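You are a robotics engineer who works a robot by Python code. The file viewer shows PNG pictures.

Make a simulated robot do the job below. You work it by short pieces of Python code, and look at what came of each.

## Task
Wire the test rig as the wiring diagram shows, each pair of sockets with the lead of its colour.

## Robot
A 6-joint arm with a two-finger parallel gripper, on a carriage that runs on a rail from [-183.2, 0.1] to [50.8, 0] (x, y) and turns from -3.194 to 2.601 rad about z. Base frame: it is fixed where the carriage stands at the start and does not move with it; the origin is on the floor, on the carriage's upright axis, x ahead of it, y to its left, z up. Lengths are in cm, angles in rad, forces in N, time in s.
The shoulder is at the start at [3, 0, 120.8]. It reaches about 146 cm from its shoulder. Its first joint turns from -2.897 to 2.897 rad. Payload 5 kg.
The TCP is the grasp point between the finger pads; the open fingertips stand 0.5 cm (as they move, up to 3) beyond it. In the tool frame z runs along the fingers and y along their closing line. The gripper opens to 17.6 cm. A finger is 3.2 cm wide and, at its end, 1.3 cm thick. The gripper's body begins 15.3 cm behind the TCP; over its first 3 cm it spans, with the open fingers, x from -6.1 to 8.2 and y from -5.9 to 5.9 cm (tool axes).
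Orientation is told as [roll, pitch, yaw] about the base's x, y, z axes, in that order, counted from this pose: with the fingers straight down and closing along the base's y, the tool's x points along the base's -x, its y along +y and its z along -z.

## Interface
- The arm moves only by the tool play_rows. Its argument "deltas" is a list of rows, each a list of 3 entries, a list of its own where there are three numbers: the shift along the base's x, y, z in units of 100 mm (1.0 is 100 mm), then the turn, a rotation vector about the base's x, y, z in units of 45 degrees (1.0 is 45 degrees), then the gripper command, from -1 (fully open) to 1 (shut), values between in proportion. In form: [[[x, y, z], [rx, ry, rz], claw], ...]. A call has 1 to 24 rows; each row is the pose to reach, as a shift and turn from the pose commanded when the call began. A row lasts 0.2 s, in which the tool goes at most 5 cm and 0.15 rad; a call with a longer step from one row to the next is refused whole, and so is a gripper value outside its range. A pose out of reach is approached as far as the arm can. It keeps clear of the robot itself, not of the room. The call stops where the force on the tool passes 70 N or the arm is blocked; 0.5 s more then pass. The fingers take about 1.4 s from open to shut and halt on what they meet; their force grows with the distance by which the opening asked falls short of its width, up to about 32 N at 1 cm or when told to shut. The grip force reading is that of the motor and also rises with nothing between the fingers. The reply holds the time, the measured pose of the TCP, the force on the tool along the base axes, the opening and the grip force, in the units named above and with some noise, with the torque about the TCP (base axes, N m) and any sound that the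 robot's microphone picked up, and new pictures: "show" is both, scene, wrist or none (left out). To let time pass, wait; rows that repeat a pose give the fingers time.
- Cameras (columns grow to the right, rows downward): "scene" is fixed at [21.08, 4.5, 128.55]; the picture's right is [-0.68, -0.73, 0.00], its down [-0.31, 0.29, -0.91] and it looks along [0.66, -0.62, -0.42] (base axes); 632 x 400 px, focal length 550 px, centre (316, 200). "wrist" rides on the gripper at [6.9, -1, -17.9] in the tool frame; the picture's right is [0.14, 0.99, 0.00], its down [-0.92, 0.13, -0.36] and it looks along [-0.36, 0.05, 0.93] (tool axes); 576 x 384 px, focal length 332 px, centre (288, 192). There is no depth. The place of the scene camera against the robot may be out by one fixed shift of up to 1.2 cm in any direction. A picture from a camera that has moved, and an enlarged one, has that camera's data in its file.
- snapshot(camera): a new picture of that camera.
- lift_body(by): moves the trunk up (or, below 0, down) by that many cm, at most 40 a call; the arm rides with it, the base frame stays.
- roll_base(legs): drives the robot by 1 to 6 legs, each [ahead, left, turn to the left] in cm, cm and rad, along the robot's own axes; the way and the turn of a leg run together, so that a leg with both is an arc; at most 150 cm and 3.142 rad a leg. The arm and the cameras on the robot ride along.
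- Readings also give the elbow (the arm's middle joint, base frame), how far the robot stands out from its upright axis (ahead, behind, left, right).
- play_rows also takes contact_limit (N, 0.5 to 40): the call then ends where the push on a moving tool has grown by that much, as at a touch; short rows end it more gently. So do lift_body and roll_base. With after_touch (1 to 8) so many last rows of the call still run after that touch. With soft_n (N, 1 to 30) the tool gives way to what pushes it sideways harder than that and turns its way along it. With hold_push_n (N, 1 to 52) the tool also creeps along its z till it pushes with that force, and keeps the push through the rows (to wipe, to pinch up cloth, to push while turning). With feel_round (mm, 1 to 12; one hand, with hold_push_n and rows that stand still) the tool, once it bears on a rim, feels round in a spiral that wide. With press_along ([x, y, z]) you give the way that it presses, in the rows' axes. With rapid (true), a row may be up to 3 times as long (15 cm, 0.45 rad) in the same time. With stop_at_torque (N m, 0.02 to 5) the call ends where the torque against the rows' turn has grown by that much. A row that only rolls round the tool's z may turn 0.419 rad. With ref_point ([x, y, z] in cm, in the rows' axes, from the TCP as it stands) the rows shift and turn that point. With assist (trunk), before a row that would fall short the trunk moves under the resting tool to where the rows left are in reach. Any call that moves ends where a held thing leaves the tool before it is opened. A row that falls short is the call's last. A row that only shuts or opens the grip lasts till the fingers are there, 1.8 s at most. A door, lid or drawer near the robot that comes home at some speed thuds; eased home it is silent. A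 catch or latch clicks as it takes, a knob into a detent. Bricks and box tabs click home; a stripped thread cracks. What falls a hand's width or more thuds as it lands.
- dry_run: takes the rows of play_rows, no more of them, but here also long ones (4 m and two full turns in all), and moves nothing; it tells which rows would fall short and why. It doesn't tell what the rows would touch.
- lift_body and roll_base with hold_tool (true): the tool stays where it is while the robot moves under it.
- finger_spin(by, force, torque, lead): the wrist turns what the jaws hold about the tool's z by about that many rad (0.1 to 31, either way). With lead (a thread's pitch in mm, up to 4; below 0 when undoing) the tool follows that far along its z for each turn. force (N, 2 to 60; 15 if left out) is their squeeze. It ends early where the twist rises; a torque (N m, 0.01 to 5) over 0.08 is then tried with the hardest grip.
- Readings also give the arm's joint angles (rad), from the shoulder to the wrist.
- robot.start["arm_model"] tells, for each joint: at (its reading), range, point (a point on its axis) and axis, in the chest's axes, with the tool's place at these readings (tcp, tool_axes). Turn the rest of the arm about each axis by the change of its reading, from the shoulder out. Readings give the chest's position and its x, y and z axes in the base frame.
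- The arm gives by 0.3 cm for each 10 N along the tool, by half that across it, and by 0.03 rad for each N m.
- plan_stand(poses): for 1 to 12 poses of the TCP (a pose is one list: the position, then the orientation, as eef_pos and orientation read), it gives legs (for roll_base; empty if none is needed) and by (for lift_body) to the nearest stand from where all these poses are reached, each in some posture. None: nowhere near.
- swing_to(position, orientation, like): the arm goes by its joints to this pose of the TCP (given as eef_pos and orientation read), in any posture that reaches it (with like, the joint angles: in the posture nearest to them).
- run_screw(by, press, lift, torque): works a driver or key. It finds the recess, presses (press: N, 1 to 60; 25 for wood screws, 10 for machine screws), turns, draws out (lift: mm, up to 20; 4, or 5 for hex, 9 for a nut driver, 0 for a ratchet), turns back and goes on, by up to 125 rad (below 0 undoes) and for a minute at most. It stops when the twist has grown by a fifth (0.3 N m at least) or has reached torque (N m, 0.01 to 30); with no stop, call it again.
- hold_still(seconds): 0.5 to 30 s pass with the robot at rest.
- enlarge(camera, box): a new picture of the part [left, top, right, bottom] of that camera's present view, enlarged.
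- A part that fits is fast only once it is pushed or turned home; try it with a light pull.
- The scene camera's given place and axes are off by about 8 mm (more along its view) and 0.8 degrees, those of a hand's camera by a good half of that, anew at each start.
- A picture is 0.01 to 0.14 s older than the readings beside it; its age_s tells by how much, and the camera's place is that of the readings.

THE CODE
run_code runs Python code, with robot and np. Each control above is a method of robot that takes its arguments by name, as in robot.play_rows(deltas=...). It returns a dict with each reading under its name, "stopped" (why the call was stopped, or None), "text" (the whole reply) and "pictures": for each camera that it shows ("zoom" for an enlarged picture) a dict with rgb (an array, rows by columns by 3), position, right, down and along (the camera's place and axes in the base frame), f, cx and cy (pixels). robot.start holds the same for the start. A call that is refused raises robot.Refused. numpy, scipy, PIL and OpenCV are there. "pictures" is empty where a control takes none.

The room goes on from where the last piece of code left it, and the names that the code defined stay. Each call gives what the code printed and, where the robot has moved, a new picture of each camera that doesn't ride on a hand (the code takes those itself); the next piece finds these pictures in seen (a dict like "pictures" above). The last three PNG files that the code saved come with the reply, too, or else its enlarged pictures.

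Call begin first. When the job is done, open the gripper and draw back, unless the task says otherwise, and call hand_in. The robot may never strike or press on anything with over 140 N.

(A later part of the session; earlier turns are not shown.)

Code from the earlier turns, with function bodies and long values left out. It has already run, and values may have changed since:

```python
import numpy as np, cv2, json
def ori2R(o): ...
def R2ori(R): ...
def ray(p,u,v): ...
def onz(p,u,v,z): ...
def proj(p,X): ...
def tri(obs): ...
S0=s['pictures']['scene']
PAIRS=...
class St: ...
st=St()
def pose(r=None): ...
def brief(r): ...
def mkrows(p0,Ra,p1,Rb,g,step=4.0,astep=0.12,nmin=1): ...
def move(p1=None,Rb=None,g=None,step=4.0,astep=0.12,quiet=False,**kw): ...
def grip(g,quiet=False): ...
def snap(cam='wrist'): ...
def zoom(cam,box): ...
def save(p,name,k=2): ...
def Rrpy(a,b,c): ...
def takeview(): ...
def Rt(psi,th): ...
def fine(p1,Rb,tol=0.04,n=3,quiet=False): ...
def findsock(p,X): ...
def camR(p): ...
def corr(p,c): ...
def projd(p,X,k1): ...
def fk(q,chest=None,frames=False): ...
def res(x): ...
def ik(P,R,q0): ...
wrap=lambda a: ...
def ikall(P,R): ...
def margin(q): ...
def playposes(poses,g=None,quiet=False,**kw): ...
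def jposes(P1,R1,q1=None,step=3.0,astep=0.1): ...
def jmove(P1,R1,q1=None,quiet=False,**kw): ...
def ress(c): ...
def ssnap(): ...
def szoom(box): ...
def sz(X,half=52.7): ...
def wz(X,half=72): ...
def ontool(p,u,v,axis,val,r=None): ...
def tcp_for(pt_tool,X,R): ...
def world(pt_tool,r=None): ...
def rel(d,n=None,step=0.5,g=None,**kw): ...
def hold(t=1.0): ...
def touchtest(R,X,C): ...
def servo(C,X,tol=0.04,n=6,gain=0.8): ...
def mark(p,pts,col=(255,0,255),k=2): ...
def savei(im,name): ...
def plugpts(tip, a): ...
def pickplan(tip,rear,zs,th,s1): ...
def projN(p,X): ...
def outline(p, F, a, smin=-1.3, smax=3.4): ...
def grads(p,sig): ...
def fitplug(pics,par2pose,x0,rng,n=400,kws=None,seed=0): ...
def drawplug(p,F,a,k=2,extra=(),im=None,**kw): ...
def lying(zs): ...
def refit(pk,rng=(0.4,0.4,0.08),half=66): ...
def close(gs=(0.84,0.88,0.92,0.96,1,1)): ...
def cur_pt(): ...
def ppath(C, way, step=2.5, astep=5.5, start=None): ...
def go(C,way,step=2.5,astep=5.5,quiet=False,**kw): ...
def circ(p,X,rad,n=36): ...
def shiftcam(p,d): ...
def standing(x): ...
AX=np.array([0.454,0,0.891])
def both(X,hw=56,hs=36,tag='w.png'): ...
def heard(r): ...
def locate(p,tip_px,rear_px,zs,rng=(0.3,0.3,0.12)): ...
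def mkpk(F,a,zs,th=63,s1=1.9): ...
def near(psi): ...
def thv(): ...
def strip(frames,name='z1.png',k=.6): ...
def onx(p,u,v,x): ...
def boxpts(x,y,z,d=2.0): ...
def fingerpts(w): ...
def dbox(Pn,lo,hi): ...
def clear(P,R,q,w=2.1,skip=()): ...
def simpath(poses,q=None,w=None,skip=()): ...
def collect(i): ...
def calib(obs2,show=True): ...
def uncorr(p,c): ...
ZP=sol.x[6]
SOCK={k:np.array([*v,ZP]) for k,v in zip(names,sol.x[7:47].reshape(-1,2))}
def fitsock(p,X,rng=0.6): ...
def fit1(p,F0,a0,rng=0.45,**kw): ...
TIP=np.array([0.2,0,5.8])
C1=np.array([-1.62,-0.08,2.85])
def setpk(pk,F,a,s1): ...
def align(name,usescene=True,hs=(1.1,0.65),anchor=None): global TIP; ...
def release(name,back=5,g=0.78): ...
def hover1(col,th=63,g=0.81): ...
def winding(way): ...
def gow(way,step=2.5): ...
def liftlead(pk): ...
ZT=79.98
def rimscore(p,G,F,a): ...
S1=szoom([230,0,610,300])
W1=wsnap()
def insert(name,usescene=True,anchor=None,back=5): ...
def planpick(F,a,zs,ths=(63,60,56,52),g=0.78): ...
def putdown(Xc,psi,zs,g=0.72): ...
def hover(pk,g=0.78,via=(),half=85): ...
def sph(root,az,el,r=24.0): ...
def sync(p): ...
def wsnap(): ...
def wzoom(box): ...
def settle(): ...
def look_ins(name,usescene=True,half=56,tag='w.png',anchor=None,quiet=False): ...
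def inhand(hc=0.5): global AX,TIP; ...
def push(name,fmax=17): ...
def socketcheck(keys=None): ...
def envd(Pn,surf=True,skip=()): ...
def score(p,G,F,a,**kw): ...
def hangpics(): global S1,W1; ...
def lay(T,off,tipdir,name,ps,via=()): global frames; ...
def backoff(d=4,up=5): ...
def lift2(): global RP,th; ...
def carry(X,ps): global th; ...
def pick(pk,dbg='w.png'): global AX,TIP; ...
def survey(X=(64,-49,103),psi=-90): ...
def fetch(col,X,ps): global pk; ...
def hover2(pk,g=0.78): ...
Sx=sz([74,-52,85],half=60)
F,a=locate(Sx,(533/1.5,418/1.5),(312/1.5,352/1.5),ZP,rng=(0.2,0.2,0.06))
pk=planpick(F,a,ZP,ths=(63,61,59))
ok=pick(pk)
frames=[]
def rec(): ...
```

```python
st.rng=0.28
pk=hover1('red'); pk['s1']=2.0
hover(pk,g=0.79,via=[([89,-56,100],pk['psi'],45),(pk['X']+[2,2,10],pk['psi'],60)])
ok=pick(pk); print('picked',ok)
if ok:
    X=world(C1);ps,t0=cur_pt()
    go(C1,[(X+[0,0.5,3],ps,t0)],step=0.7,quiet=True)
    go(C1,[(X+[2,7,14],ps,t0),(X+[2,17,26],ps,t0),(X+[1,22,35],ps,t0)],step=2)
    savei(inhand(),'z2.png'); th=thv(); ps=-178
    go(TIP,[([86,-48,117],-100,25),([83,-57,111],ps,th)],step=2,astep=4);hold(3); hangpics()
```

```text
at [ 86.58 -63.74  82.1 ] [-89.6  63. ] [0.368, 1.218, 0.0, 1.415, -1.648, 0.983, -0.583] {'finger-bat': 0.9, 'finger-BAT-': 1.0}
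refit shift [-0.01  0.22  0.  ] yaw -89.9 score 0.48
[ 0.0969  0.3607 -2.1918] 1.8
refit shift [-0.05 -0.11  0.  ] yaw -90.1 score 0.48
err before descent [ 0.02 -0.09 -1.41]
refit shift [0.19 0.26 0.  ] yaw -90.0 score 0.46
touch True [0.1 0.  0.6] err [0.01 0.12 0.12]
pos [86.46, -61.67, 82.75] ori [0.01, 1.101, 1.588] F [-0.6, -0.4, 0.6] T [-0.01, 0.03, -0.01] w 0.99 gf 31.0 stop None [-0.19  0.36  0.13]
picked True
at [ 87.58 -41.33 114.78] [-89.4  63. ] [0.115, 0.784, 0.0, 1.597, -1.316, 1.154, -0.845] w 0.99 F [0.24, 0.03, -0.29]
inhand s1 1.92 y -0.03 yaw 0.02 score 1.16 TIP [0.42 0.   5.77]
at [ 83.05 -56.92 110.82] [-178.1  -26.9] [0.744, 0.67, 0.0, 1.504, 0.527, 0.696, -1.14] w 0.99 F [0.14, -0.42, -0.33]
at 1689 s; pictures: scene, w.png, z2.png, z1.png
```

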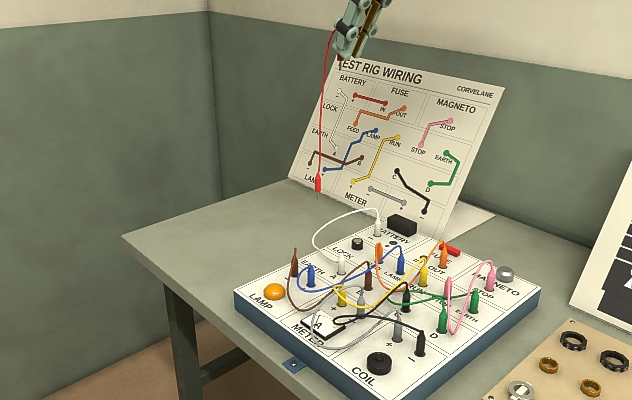

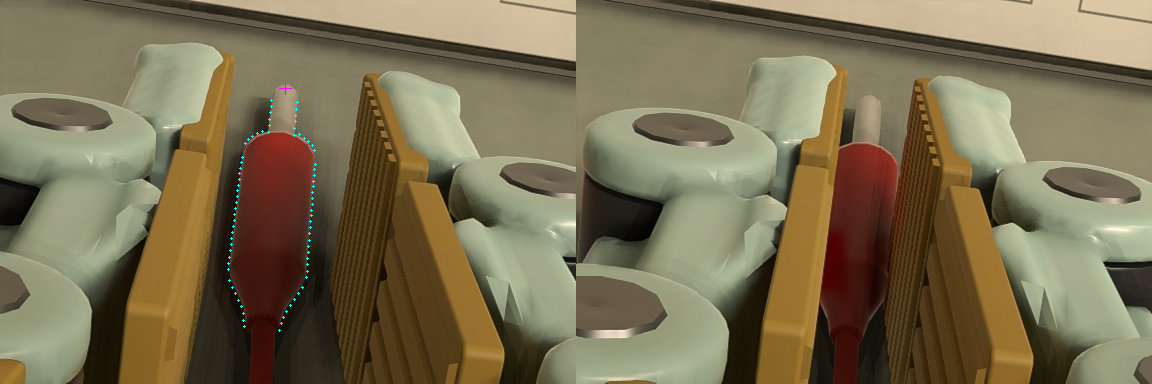

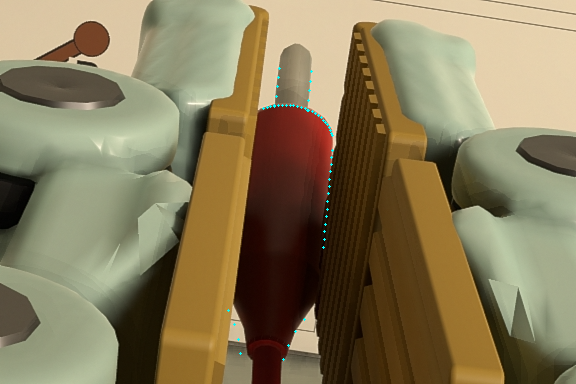

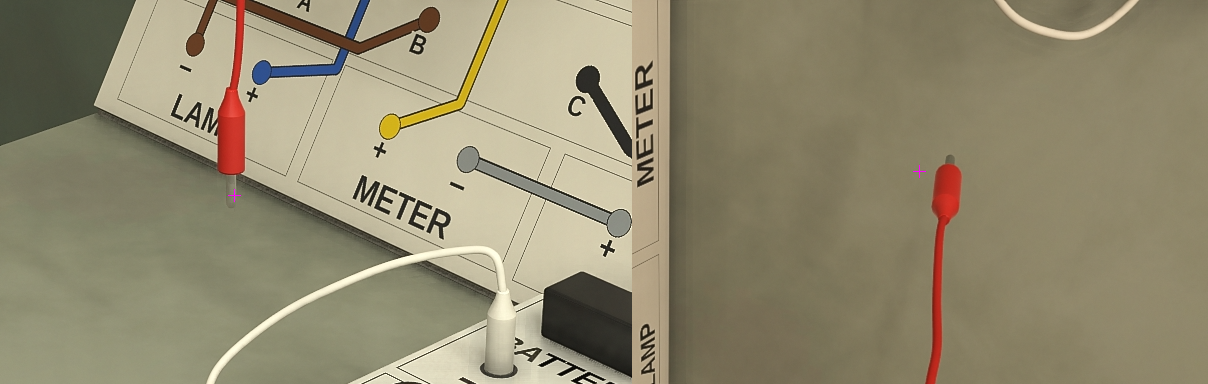

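```python
H,rs=tri([(S1,231,207),(W1,318,155)]); off=H-world(TIP); print(H,rs,off)
def rec(): frames.append(szoom([210,130,490,350])['rgb'])
lay([86,-60,ZT],off,75,'BAT+',ps,via=[[78,-56,95],[73,-59,93]])
e,tt,rs=look_ins('BAT+')
```

```text
[ 86.5389 -55.6896  87.6941] [array([0.1, 0. ]), array([0.1, 0.1])] [  3.467    1.2417 -23.2639]
shift [-0.17  0.02] 2.21 | off [ 0.02 -0.07  1.99] res 0.2 tilt 0.0 sc 0.43 | tool [0.42 0.   5.76]
at 1702 s; pictures: scene, z1.png, w.png
```

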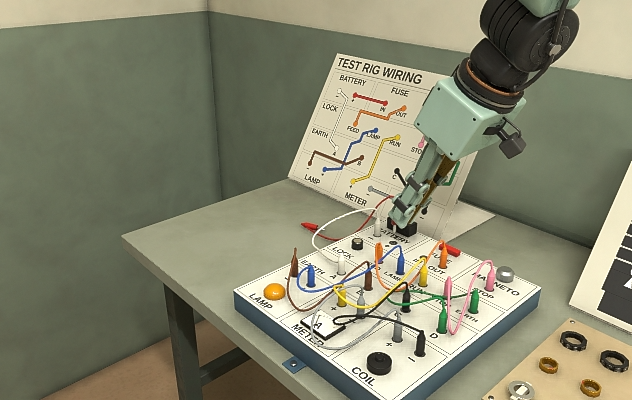

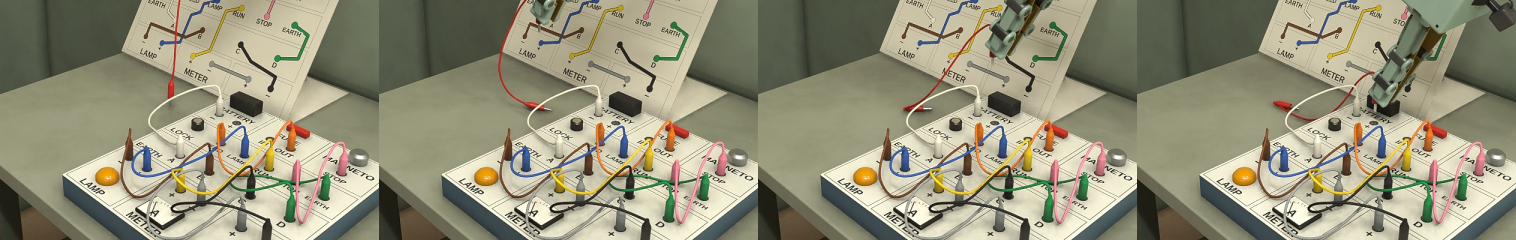

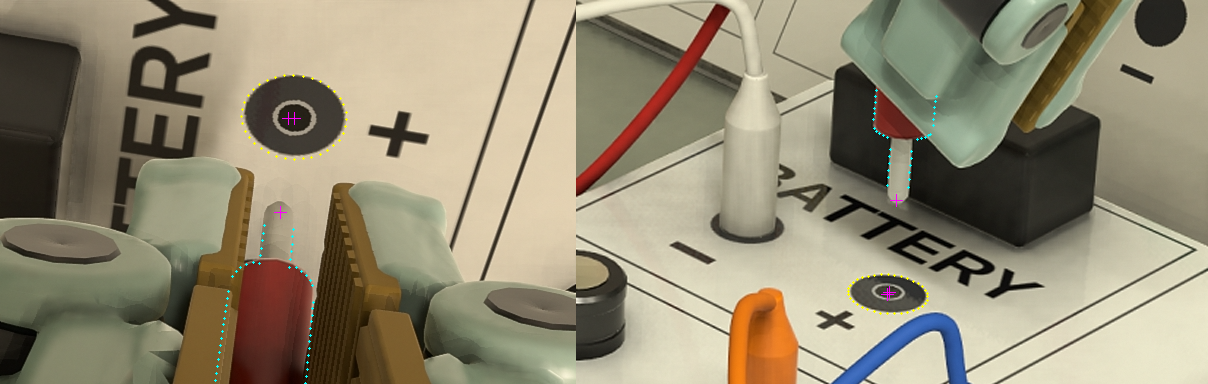

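```python
if insert('BAT+'): backoff(2,9)
Sx=sz([83,-58,82],half=60); save(Sx,'z1.png',1.5)
```

```text
{'finger-bat': 1.1} 0.8
shift [-0.17  0.01] 2.22 | off [ 0.03 -0.09  1.99] res 0.1 tilt 0.001 sc 0.43 | tool [0.42 0.   5.76]
shift [-0.09 -0.04] 2.25 | off [-0.04 -0.02  1.18] res 0.3 tilt -0.008 sc 0.42 | tool [0.42 0.   5.76]
shift [-0.19 -0.06] 2.13 | off [-0.04  0.01  0.67] res 0.5 tilt 0.002 sc 0.42 | tool [0.41 0.   5.81]
0.1:-0 0.3:0 0.3:1 0.5:2 0.6:3 0.8:2 0.9:2 1.1:3 1.1:5 1.1:7 1.3:8 1.5:6* 1.7:7 1.7:9 1.7:12 1.7:16 | snap True f [ 0.1  2.4 16. ] C2 gap 0.3
pull [ 0.  -0.2 -2.1] rise -0.0 [] rest [0.3 1.  1.8]
INSERTED
at 1740 s; pictures: scene, w.png, z1.png
```

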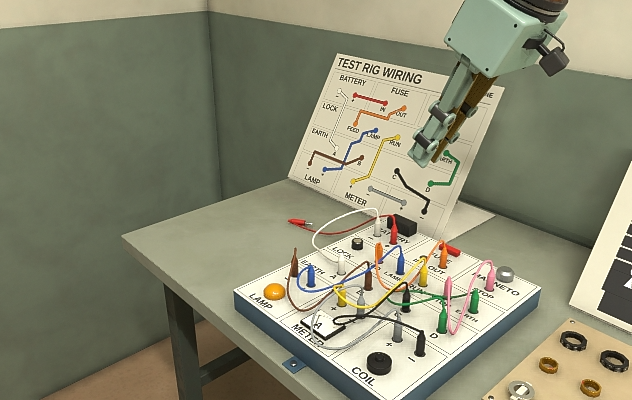

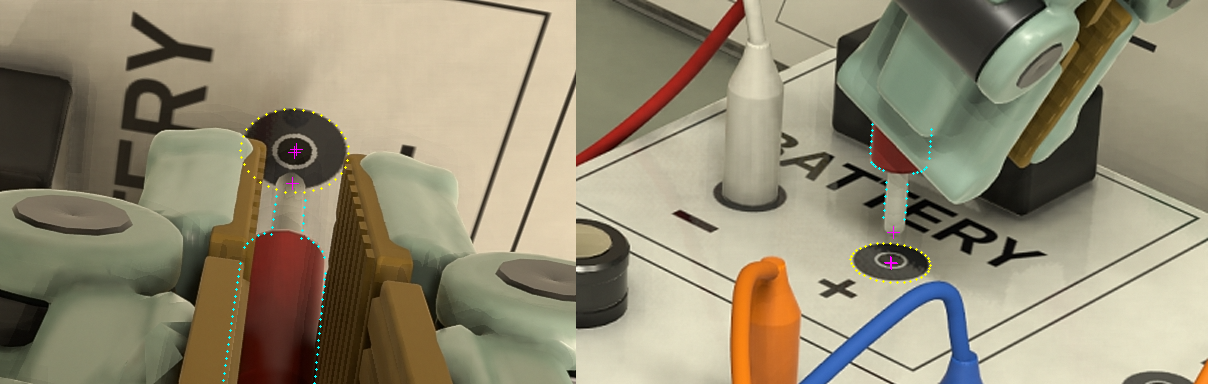

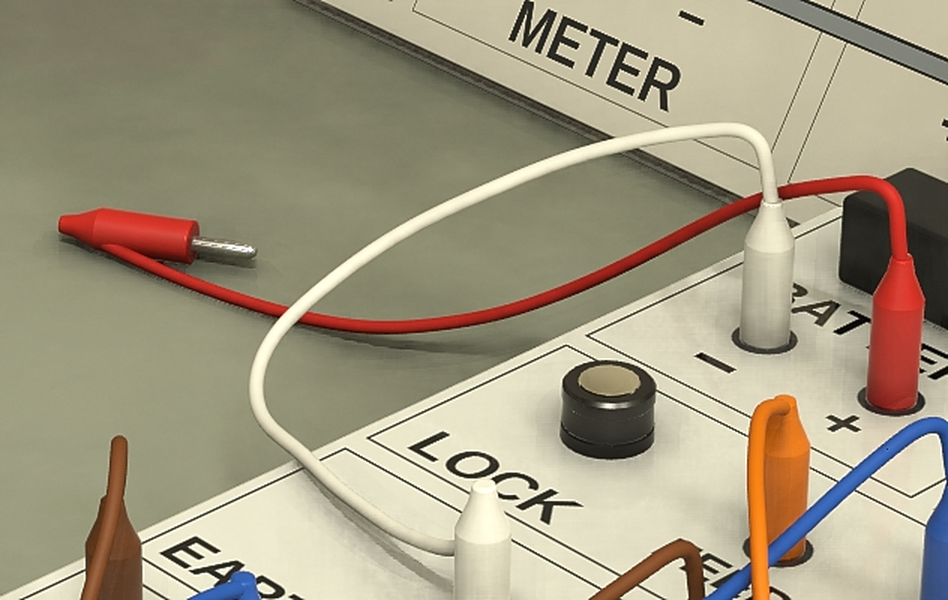

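```python
F,a=locate(Sx,(257/1.5,252/1.5),(60/1.5,225/1.5),ZT,rng=(0.3,0.3,0.08))
pk=mkpk(F,a,ZT,th=5,s1=2.4); print(pk['psi'])
st.grip=0.74
gow([([80,-57,102],-165,0),(pk['X']+[0,0,8],pk['psi'],5),(pk['X']+[0,0,2.6],pk['psi'],5)])
F,a,im=refit(pk,half=85); setpk(pk,F,a,pk['s1']); savei(np.hstack([im,sz(F,half=40)['rgb'][:384]]),'w.png')
```

```text
len 5.0 F [ 91.52 -56.98  80.54] yaw -148.8 score 0.46
-148.8463509495264
at [ 93.6  -55.68  82.39] [-149.2    5.1] [0.536, 1.258, 0.0, 0.796, -0.087, 1.131, -1.037] {}
refit shift [0.17 0.07 0.  ] yaw -149.3 score 0.48
at 1744 s; pictures: scene, w.png
```

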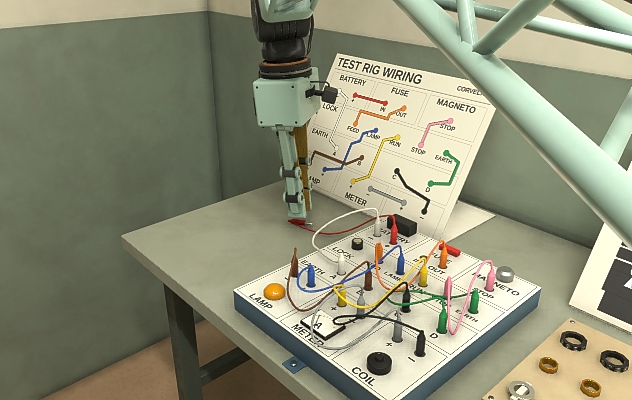

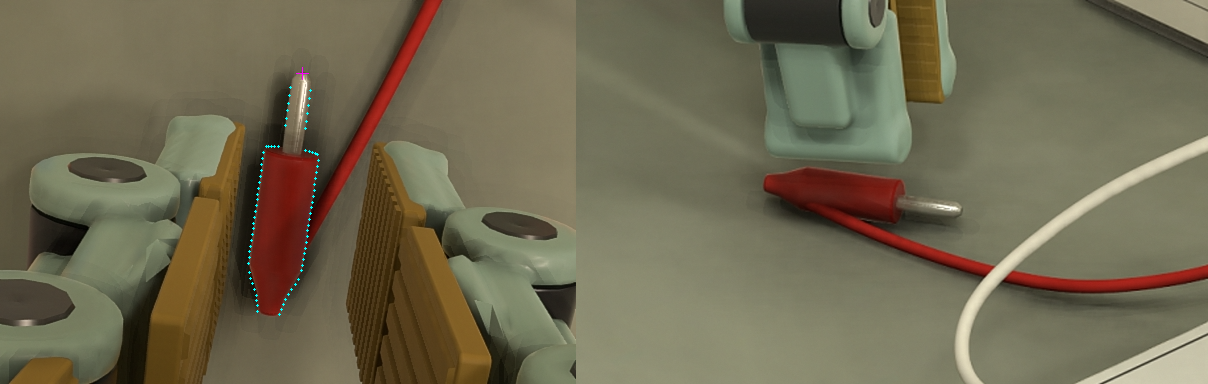

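```python
ps=near(np.degrees(np.arctan2(a[1],a[0]))); setpk(pk,F,a,0.9)
go(C1,[(pk['X']+[0,0,1.6],ps,0)],step=0.5)
F,a,im=refit(pk,half=66); setpk(pk,F,a,0.9); e=pk['X']-world(C1); print(e)
f0=hold(0.5)
r=rel([e[0]*.8,e[1]*.8,e[2]+0.32],step=0.1,contact_limit=3); print(r['stopped'],hold(0.5)-f0,world(C1))
if r['stopped']: rel([0,0,0.08],n=1); settle()
close()
im2=wz(F-a*1.0,half=66)['rgb']; savei(np.hstack([im,im2]),'w.png')
```

```text
at [ 92.41 -56.66  81.62] [-149.1    0.1] [0.576, 1.222, 0.0, 0.906, -0.002, 1.014, -1.117] w 2.33 F [-0.27, -0.37, -0.23]
refit shift [ 0.03 -0.05  0.  ] yaw -149.3 score 0.49
[ 0.0796 -0.0007 -1.6556]
None [-0.33  0.35  1.47] [ 92.476  -56.5737  80.3682]
pos [90.96, -57.26, 83.1] ori [0.002, 0.001, 0.539] F [0.4, 0.7, 0.0] T [-0.03, 0.01, -0.01] w 1.0 gf 31.0 stop None [-0.06  0.16  0.18]
at 1753 s; pictures: scene, w.png
```

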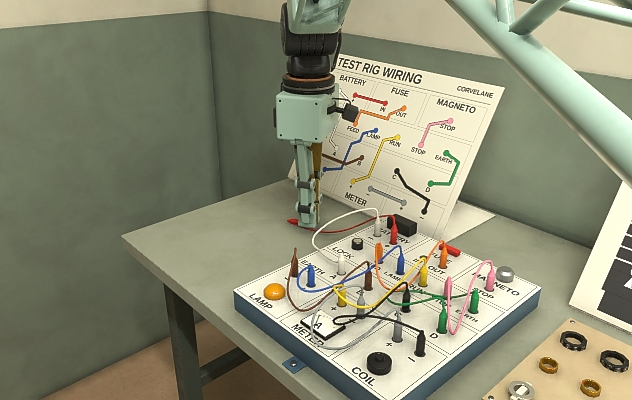

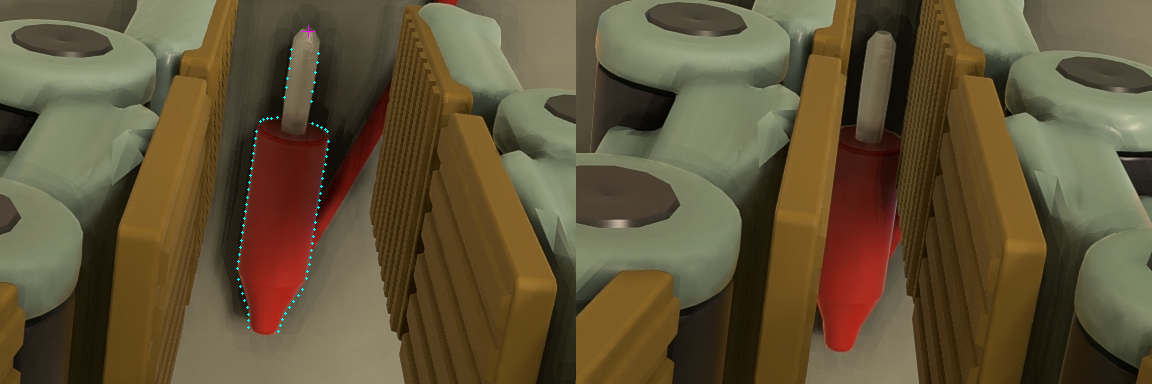

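```python
X0=world(C1); zg=X0[2]
go(C1,[(X0+[0,0,1.2],ps,0)],step=0.4,quiet=True)
go(C1,[([92.5,-54.5,zg+1.2],near(-72),0),([92.5,-54.5,zg+0.5],near(-72),0)],step=0.8,astep=4)
f0=hold(0.5); r=rel([0,0,zg-world(C1)[2]-0.1],step=0.08,contact_limit=2.5); print(r['stopped'],hold(0.5)-f0,world(C1))
grip(0.68,quiet=True); hold(1); rel([0,0,4],step=0.5); hold(2)
Wx=wz([92,-54,80.5],half=110); Sx=sz([90,-55,81],half=45); savei(np.hstack([Wx['rgb'],Sx['rgb'][:384]]),'w.png')
```

```text
at [ 92.46 -54.65  80.79] [-72.3  -0.2] [0.557, 1.253, 0.0, 0.845, 0.0, 1.049, -2.438] w 1.0 F [-0.18, 0.17, -0.03]
None [ 0.17  0.44 -0.04] [ 92.3914 -54.6474  80.3446]
at 1768 s; pictures: scene, w.png
```

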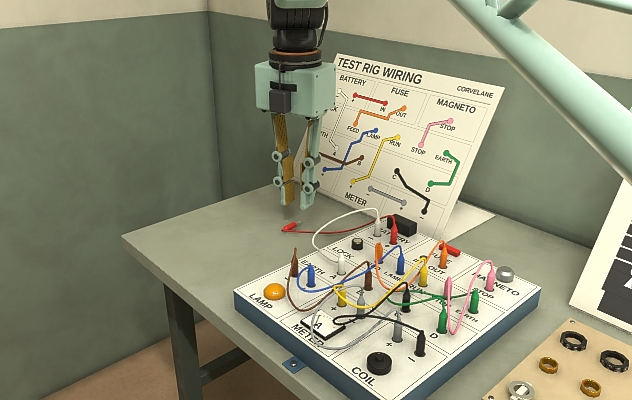

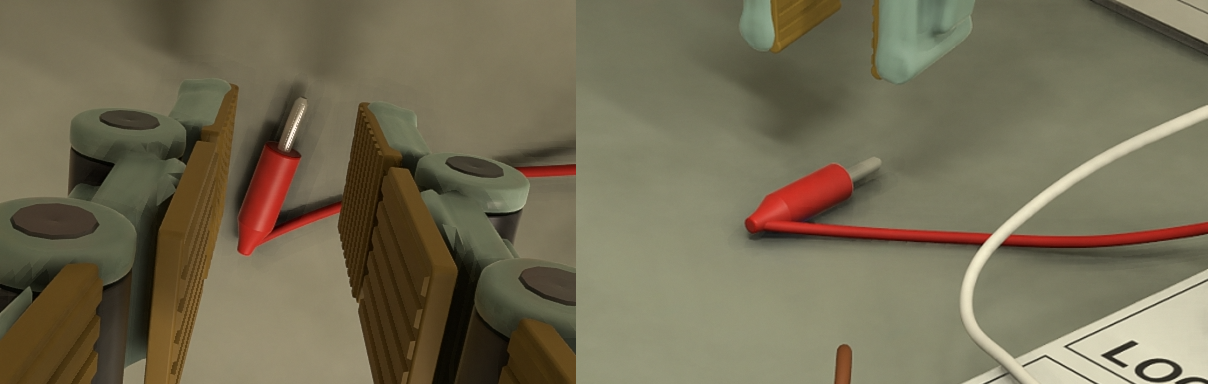

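```python
F,a=locate(Wx,(304,97),(244,253),ZT,rng=(0.3,0.3,0.08))
pk=mkpk(F,a,ZT,th=0,s1=0.9); ps=near(pk['psi']); st.grip=0.76
go(C1,[(pk['X']+[0,0,3.5],ps,0),(pk['X']+[0,0,1.6],ps,0)],step=0.8)
F,a,im=refit(pk,half=66); setpk(pk,F,a,0.9); e=pk['X']-world(C1); print(e)
f0=hold(0.5)
r=rel([e[0]*.8,e[1]*.8,e[2]+0.25],step=0.1,contact_limit=3); print(r['stopped'],hold(0.5)-f0,world(C1))
if r['stopped']: rel([0,0,0.08],n=1); settle()
close()
if 0.85<st.last['gripper_width']<1.15:
    X0=world(C1); zg=X0[2]
    go(C1,[(X0+[0,0,1.2],ps,0)],step=0.4,quiet=True)
    go(C1,[([92.2,-64.3,zg+1.2],near(-76),0),([92.2,-64.3,zg+0.5],near(-76),0)],step=0.8,astep=4)
    f0=hold(0.5); r=rel([0,0,zg-world(C1)[2]-0.1],step=0.08,contact_limit=2.5); print(r['stopped'],hold(0.5)-f0,world(C1))
    grip(0.68,quiet=True); hold(1); rel([0,0,4],step=0.5); hold(2)
Wx=wz([92,-63,80.5],half=110); Sx=sz([89,-62,81],half=45); savei(np.hstack([Wx['rgb'],Sx['rgb'][:384]]),'w.png')
```

```text
len 5.04 F [ 92.69 -55.08  80.54] yaw -83.5 score 0.48
at [ 92.6  -54.28  81.52] [-83.5   0.1] [0.557, 1.236, 0.0, 0.874, -0.002, 1.031, -2.241] w 2.13 F [-0.33, 0.05, -0.23]
refit shift [ 0.1  -0.06  0.  ] yaw -84.0 score 0.48
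[-0.0001  0.0146 -1.6032]
None [ 0.12 -0.22  0.22] [ 92.6    -54.3567  80.1968]
pos [92.7, -55.96, 83.04] ori [-0.001, 0.002, 1.684] F [0.4, -1.2, -0.5] T [0.0, -0.01, -0.02] w 1.02 gf 31.1 stop None [ 0.08 -0.03  0.27]
at [ 92.42 -64.37  80.67] [-76.5  -0.1] [0.634, 1.417, 0.0, 0.449, 0.003, 1.274, -2.445] w 1.02 F [0.26, -0.23, -0.5]
None [ 0.42 -0.14 -0.17] [ 92.3391 -64.4008  80.142 ]
at 1793 s; pictures: scene, w.png
```

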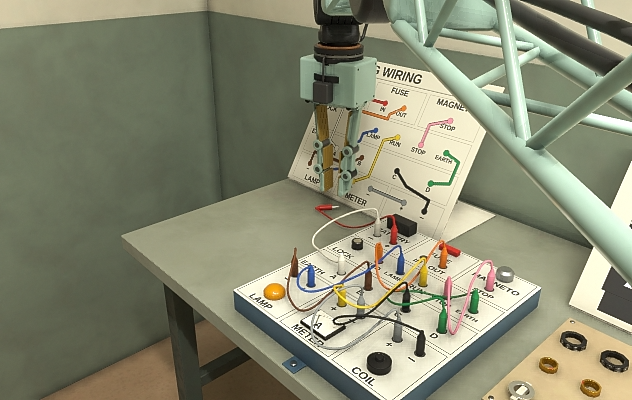

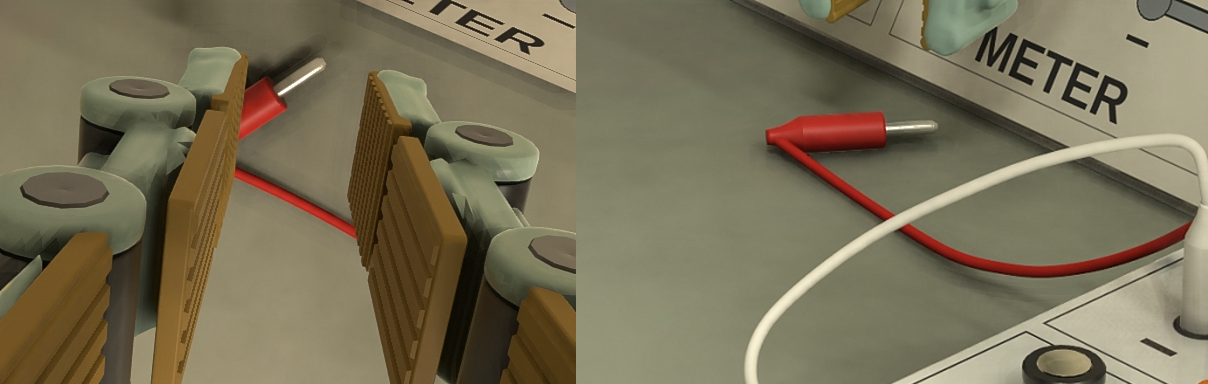

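```python
F,a=locate(Sx,(938-576,126),(768-576,138),ZT,rng=(0.3,0.3,0.08)); rear=F-a*3.5; print(rear)
rel([0,0,6],step=1.5); settle()
r=robot.roll_base(legs=[[12,0,0]],hold_tool=True); st.last=r; print(r['chest position'],r['stopped'],r['eef_pos']); settle()
pk=mkpk(F,a,ZT,th=0,s1=0.9); ps=near(pk['psi']); st.grip=0.76
go(C1,[(pk['X']+[0,0,5],ps,0),(pk['X']+[0,0,1.6],ps,0)],step=0.8)
F,a,im=refit(pk,half=66); setpk(pk,F,a,0.9); e=pk['X']-world(C1); print(e); rear=F-a*3.5
f0=hold(0.5)
r=rel([e[0]*.8,e[1]*.8,e[2]+0.22],step=0.1,contact_limit=3); print(r['stopped'],hold(0.5)-f0,world(C1))
if r['stopped']: rel([0,0,0.08],n=1); settle()
close()
if 0.85<st.last['gripper_width']<1.15:
    X0=world(C1); zg=X0[2]; a2=np.array([np.cos(np.radians(-72)),np.sin(np.radians(-72)),0]); Xn=rear+[0.5,1.5,0]+a2*2.6
    go(C1,[(X0+[0,0,0.9],ps,0)],step=0.4,quiet=True)
    go(C1,[([*Xn[:2],zg+0.9],near(-72),0),([*Xn[:2],zg+0.5],near(-72),0)],step=0.8,astep=4)
    f0=hold(0.5); r=rel([0,0,zg-world(C1)[2]-0.1],step=0.08,contact_limit=2.5); print(r['stopped'],hold(0.5)-f0,world(C1))
    hold(3); grip(0.80,quiet=True); hold(1.5); grip(0.72,quiet=True); hold(1); rel([0,0,4],step=0.5); hold(2)
Wx=wz([95.5,-64,80.5],half=110); savei(np.hstack([im,Wx['rgb']]),'w.png')
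```

```text
len 4.98 F [ 93.02 -65.58  80.54] yaw -123.3 score 0.47
[ 94.9451 -62.6541  80.535 ]
[12.24, -0.01, 120.84] None [92.54, -66.01, 92.97]
at [ 93.51 -64.83  81.64] [-123.     0.1] [0.703, 1.164, 0.0, 1.049, -0.002, 0.929, -1.7] w 2.13 F [-0.07, -0.11, 0.6]
refit shift [0.22 0.01 0.  ] yaw -124.0 score 0.48
[ 0.1455 -0.0024 -1.7419]
None [0.62 0.37 0.57] [ 93.6313 -64.8797  80.1885]
pos [92.68, -66.2, 83.03] ori [-0.001, 0.0, 0.994] F [-0.1, -0.8, -0.7] T [0.01, 0.01, 0.02] w 1.02 gf 32.0 stop None [ 0.28 -0.14  0.03]
at [ 96.58 -63.69  80.63] [-71.9  -0.1] [0.668, 1.227, 0.0, 0.916, -0.002, 1.0, -2.56] w 1.02 F [0.11, 0.23, -0.45]
None [-0.31 -0.37  2.2 ] [ 96.6656 -63.5445  80.2115]
at 1828 s; pictures: scene, w.png
```

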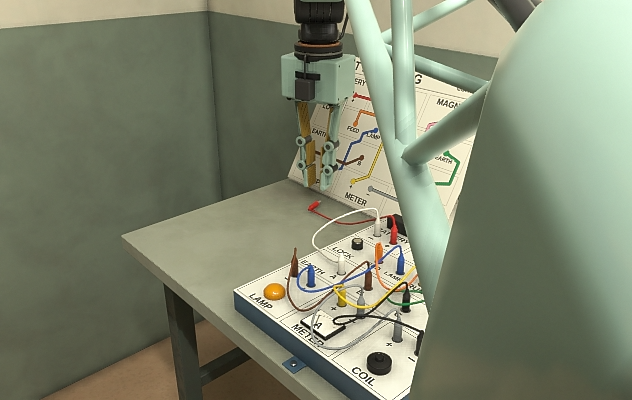

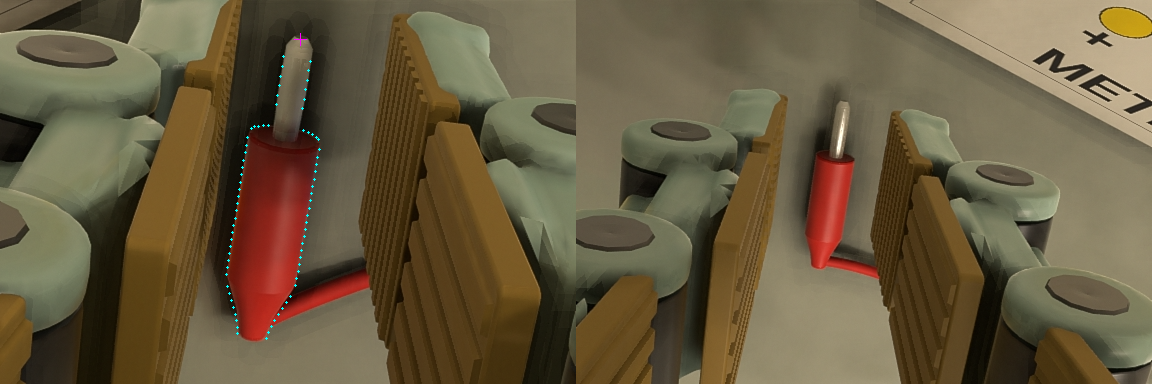

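```python
F,a=locate(Wx,(844-576,102),(819-576,266),ZT,rng=(0.3,0.3,0.08))
pk=planpick(F,a,ZT,ths=(63,))
go(C1,[(pk['X']+[0,3,10],near(pk['psi']),30),(pk['X']+[0,3,12],near(pk['psi']),55)])
r=robot.roll_base(legs=[[-st.last['chest position'][0]+0.2,0,0]],hold_tool=True); st.last=r; print(r['chest position'],r['stopped'],r['eef_pos']); settle()
hover(pk,g=0.78)
ok=pick(pk); print(ok)
if ok:
    ps,t0=cur_pt(); go(C1,[(world(C1)+[-0.5,0,2],ps,t0),(world(C1)+[-2,1,7],ps,t0)],step=0.7,quiet=True)
    savei(inhand(),'z2.png'); RP=TIP-AX*5.1; th=thv()
```

```text
len 4.91 F [ 96.69 -64.59  80.54] yaw -72.1 score 0.48
63 {'ok': True, 'margin': 0.67, 'jump': 0.0, 'min6': 0.93, 'q': array([ 0.43,  1.17,  0.  ,  1.71, -2.19,  0.93, -0.24]), 'near': {}}
at [ 95.97 -59.75  92.15] [-72.4  55.1] [0.419, 0.948, 0.0, 1.766, -1.972, 0.726, -0.487] w 2.41 F [0.19, -0.02, 0.12]
[-0.07, 0.04, 120.79] None [95.32, -58.3, 94.98]
at [ 96.09 -62.52  82.19] [-72.1  63. ] [0.372, 1.22, 0.0, 1.408, -1.941, 0.829, -0.541] {}
refit shift [-0.07 -0.02  0.  ] yaw -72.4 score 0.47
[-0.1684 -0.0818 -2.2782] 1.92
refit shift [-0.05  0.14  0.  ] yaw -72.1 score 0.47
err before descent [-0.13  0.13 -1.18]
refit shift [-0.18 -0.04  0.  ] yaw -72.2 score 0.47
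touch True [0.3 0.2 0.3] err [-0.12 -0.07  0.05]
pos [95.13, -60.84, 82.7] ori [-0.002, 1.097, 1.883] F [-0.4, -0.1, -0.6] T [-0.01, 0.0, -0.02] w 1.04 gf 31.9 stop None [ 0.13 -0.11 -0.14]
True
inhand s1 2.07 y 0.02 yaw 0.03 score 0.97 TIP [0.5  0.06 5.89]
at 1851 s; pictures: scene, w.png, z2.png
```

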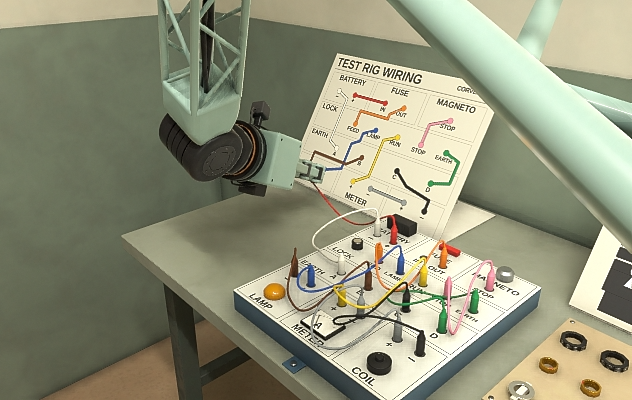

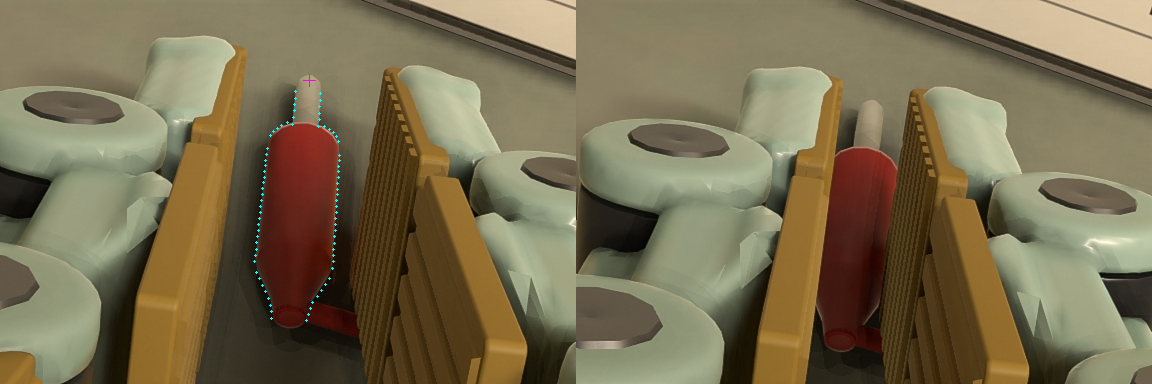

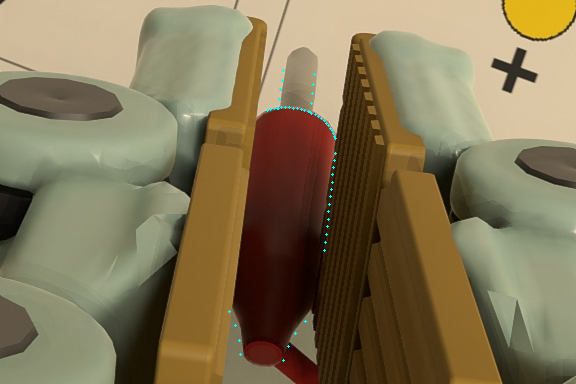

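```python
frames=[]; X=SOCK['IN']; ps=-90
def rec(): frames.append(szoom([250,90,570,360])['rgb'])
for way in([(sph('BAT+',0,25,21),-80,55),(sph('BAT+',10,55,22),-90,40),(sph('BAT+',60,70,23),-100,20)],[(sph('BAT+',110,48,22),-105,0),(sph('BAT+',115,38,19),-95,th)],[(X+[0,0,14],ps,th),(X+[0,0,7.1],ps,th)]):
    go(RP,way,step=1.5,astep=4,quiet=True); rec()
strip(frames,k=.8)
e,tt,rs=look_ins('IN')
```

```text
shift [-0.12 -0.23] 1.99 | off [-0.06 -0.18  1.9 ] res 0.9 tilt 0.008 sc 0.44 | tool [0.49 0.07 5.97]
at 1865 s; pictures: scene, z1.png, w.png
```

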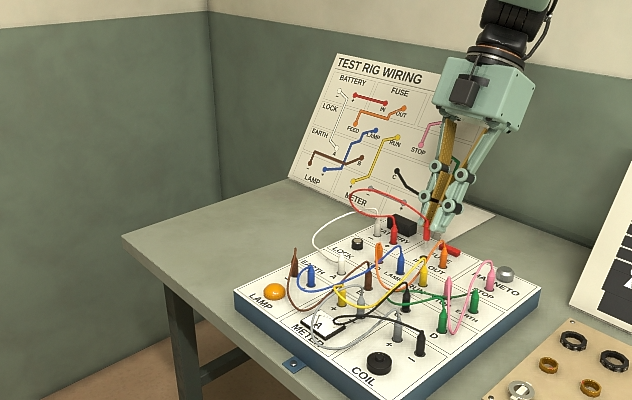

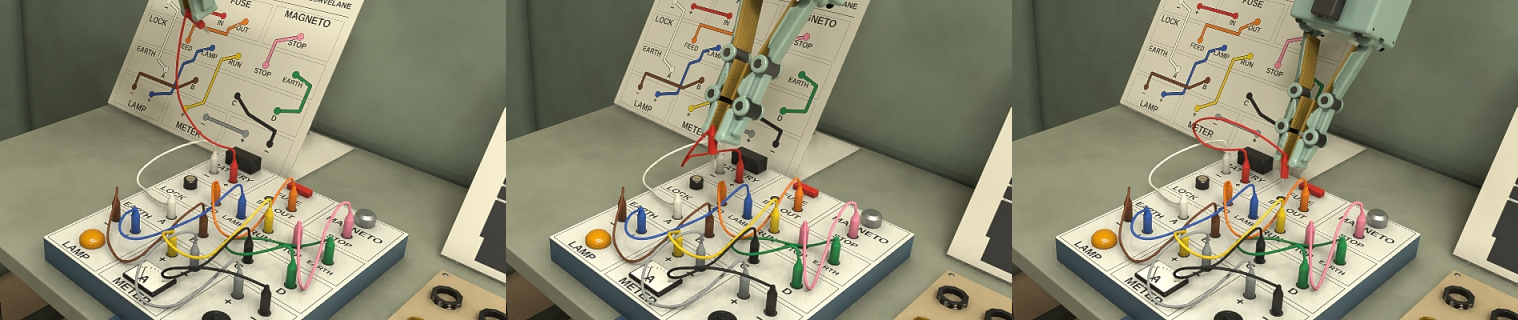

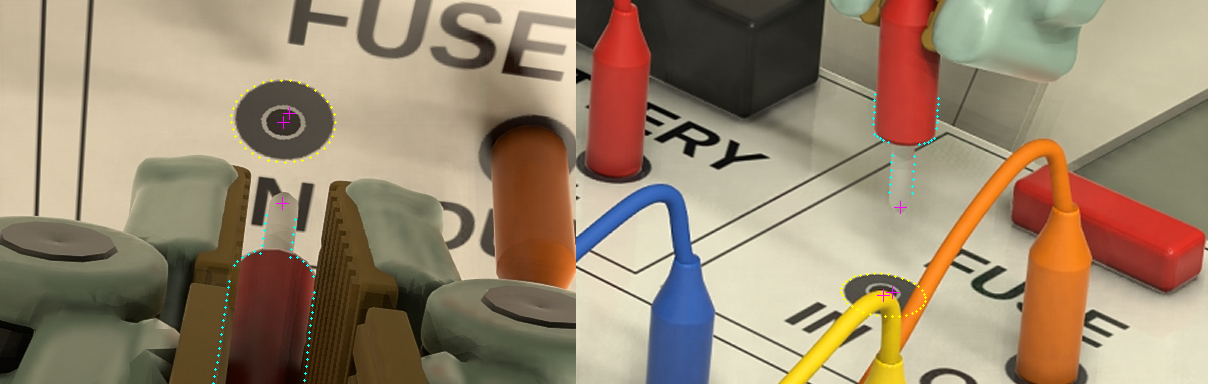

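```python
if insert('IN'):
    backoff(3,10); go(C1,[([66,-55,106],-90,5)],quiet=True)
    st.grip=-1; gow([(np.array([64,-48,106.]),-90,15)]); settle(); save(wz([64,-48,ZP],half=190),'z1.png',2)
```

```text
{'finger-fuse': 0.9, 'finger-OUT': 0.7} 0.4
shift [-0.12 -0.23] 2.01 | off [-0.06 -0.18  1.9 ] res 0.9 tilt 0.009 sc 0.44 | tool [0.49 0.07 5.96]
shift [-0.19 -0.06] 1.94 | off [-0.02 -0.01  0.99] res 0.5 tilt 0.004 sc 0.45 | tool [0.51 0.06 5.88]
shift [-0.17 -0.01] 1.95 | off [ 0.   -0.03  0.72] res 0.0 tilt 0.001 sc 0.44 | tool [0.5  0.06 5.91]
0.1:0 0.3:1 0.3:1 0.6:3 0.7:3 0.7:2 0.8:2 1.0:4 1.1:6 1.2:8 1.3:9 1.5:7* 1.6:7 1.6:10 1.6:14 | snap True f [-0.8  2.5 14.1] C2 gap 0.51
pull [ 0.2  0.4 -2.7] rise 0.0 [] rest [0.1 0.1 4.2]
INSERTED
at [ 64.06 -48.03 105.88] [-89.8  15.5] [0.578, 0.56, 0.0, 1.854, -0.394, 0.613, -1.845] {}
at 1907 s; pictures: scene, w.png, z1.png
```

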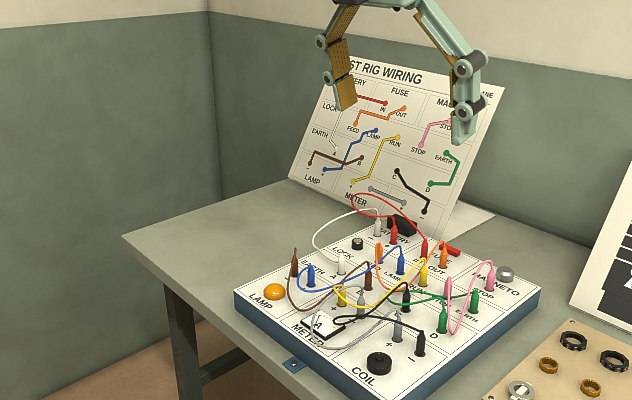

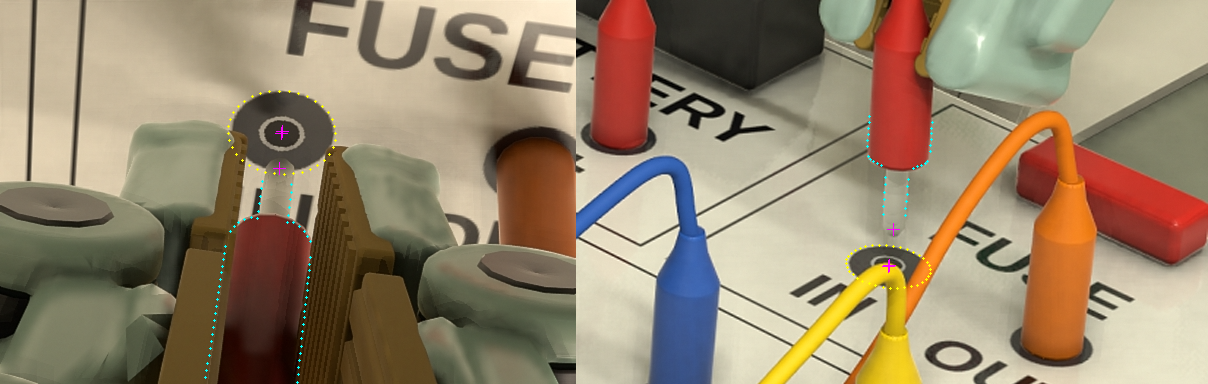

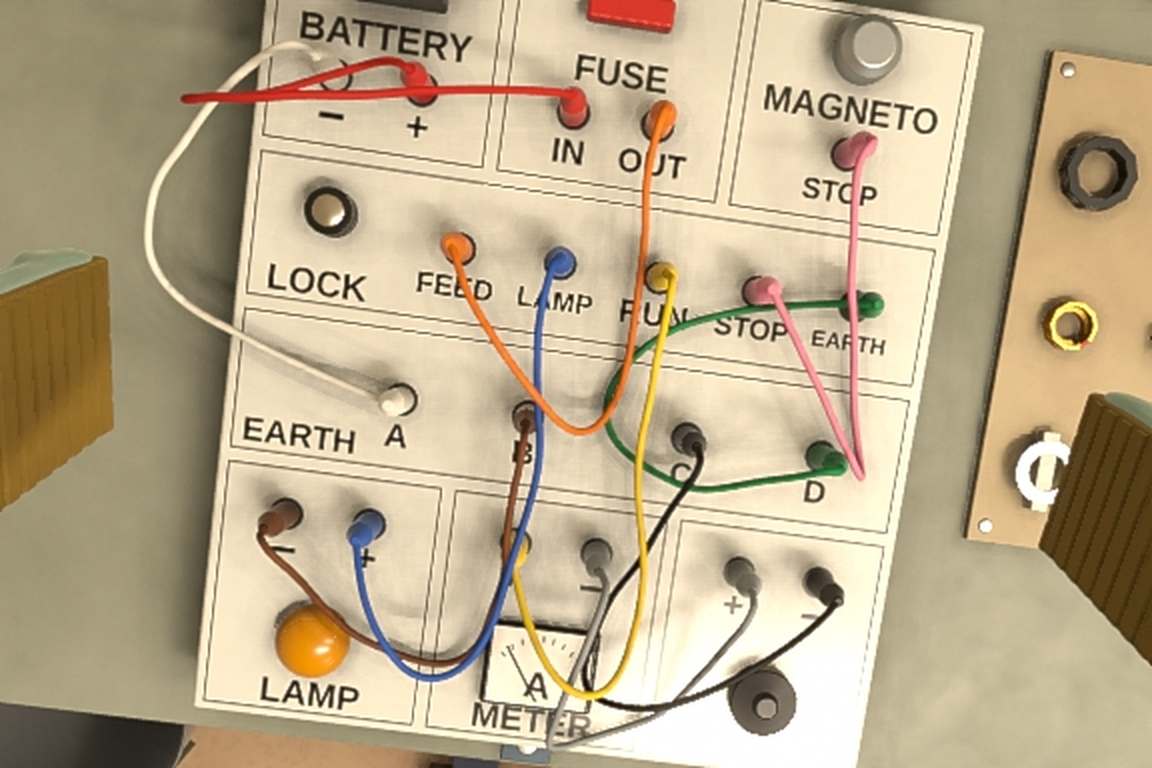

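```python
go(C1,[([63,-32,125],-150,0)]); hold(8)
tiles=[]
for col,(p1,p2) in PAIRS.items():
    for k in(p1,p2):
        X=SOCK[k]; z_=sz(X+[0,0,1.6],half=30); im=z_['rgb'].copy()
        pts,_=outline(z_,X+[0,0,-0.03],np.array([0,0,-1.]),smin=0.05)
        for u,v in pts: cv2.circle(im,(int(u),int(v)),2,(0,255,255),-1)
        im=im[20:380,216:416].copy(); cv2.putText(im,k,(4,22),0,0.75,(255,0,255),2); tiles.append(cv2.resize(im,None,fx=.75,fy=.75,interpolation=cv2.INTER_AREA))
savei(np.vstack([np.hstack(tiles[:10]),np.hstack(tiles[10:])]),'z1.png')
save(szoom([225,45,550,400]),'z2.png',2.2)
now=snap('scene')['rgb']; d=np.abs(now.astype(int)-S0['rgb'].astype(int)).max(2).astype(np.uint8)
savei(np.clip(d.astype(int)*3,0,255).astype(np.uint8),'w.png'); print(brief(st.last))
```

```text
at [ 62.98 -32.22 125.07] [-149.9   -0.2] [0.51, 0.314, 0.0, 1.789, 0.003, 1.037, -1.04] w 17.56 F [0.15, 0.09, -0.23]
pos [61.53, -32.97, 127.91] ori [-0.001, -0.004, 0.525] F [0.5, -0.2, 0.5] T [0.02, -0.01, 0.02] w 17.56 gf 0.0 stop None
at 1918 s; pictures: scene, z1.png, z2.png, w.png
```

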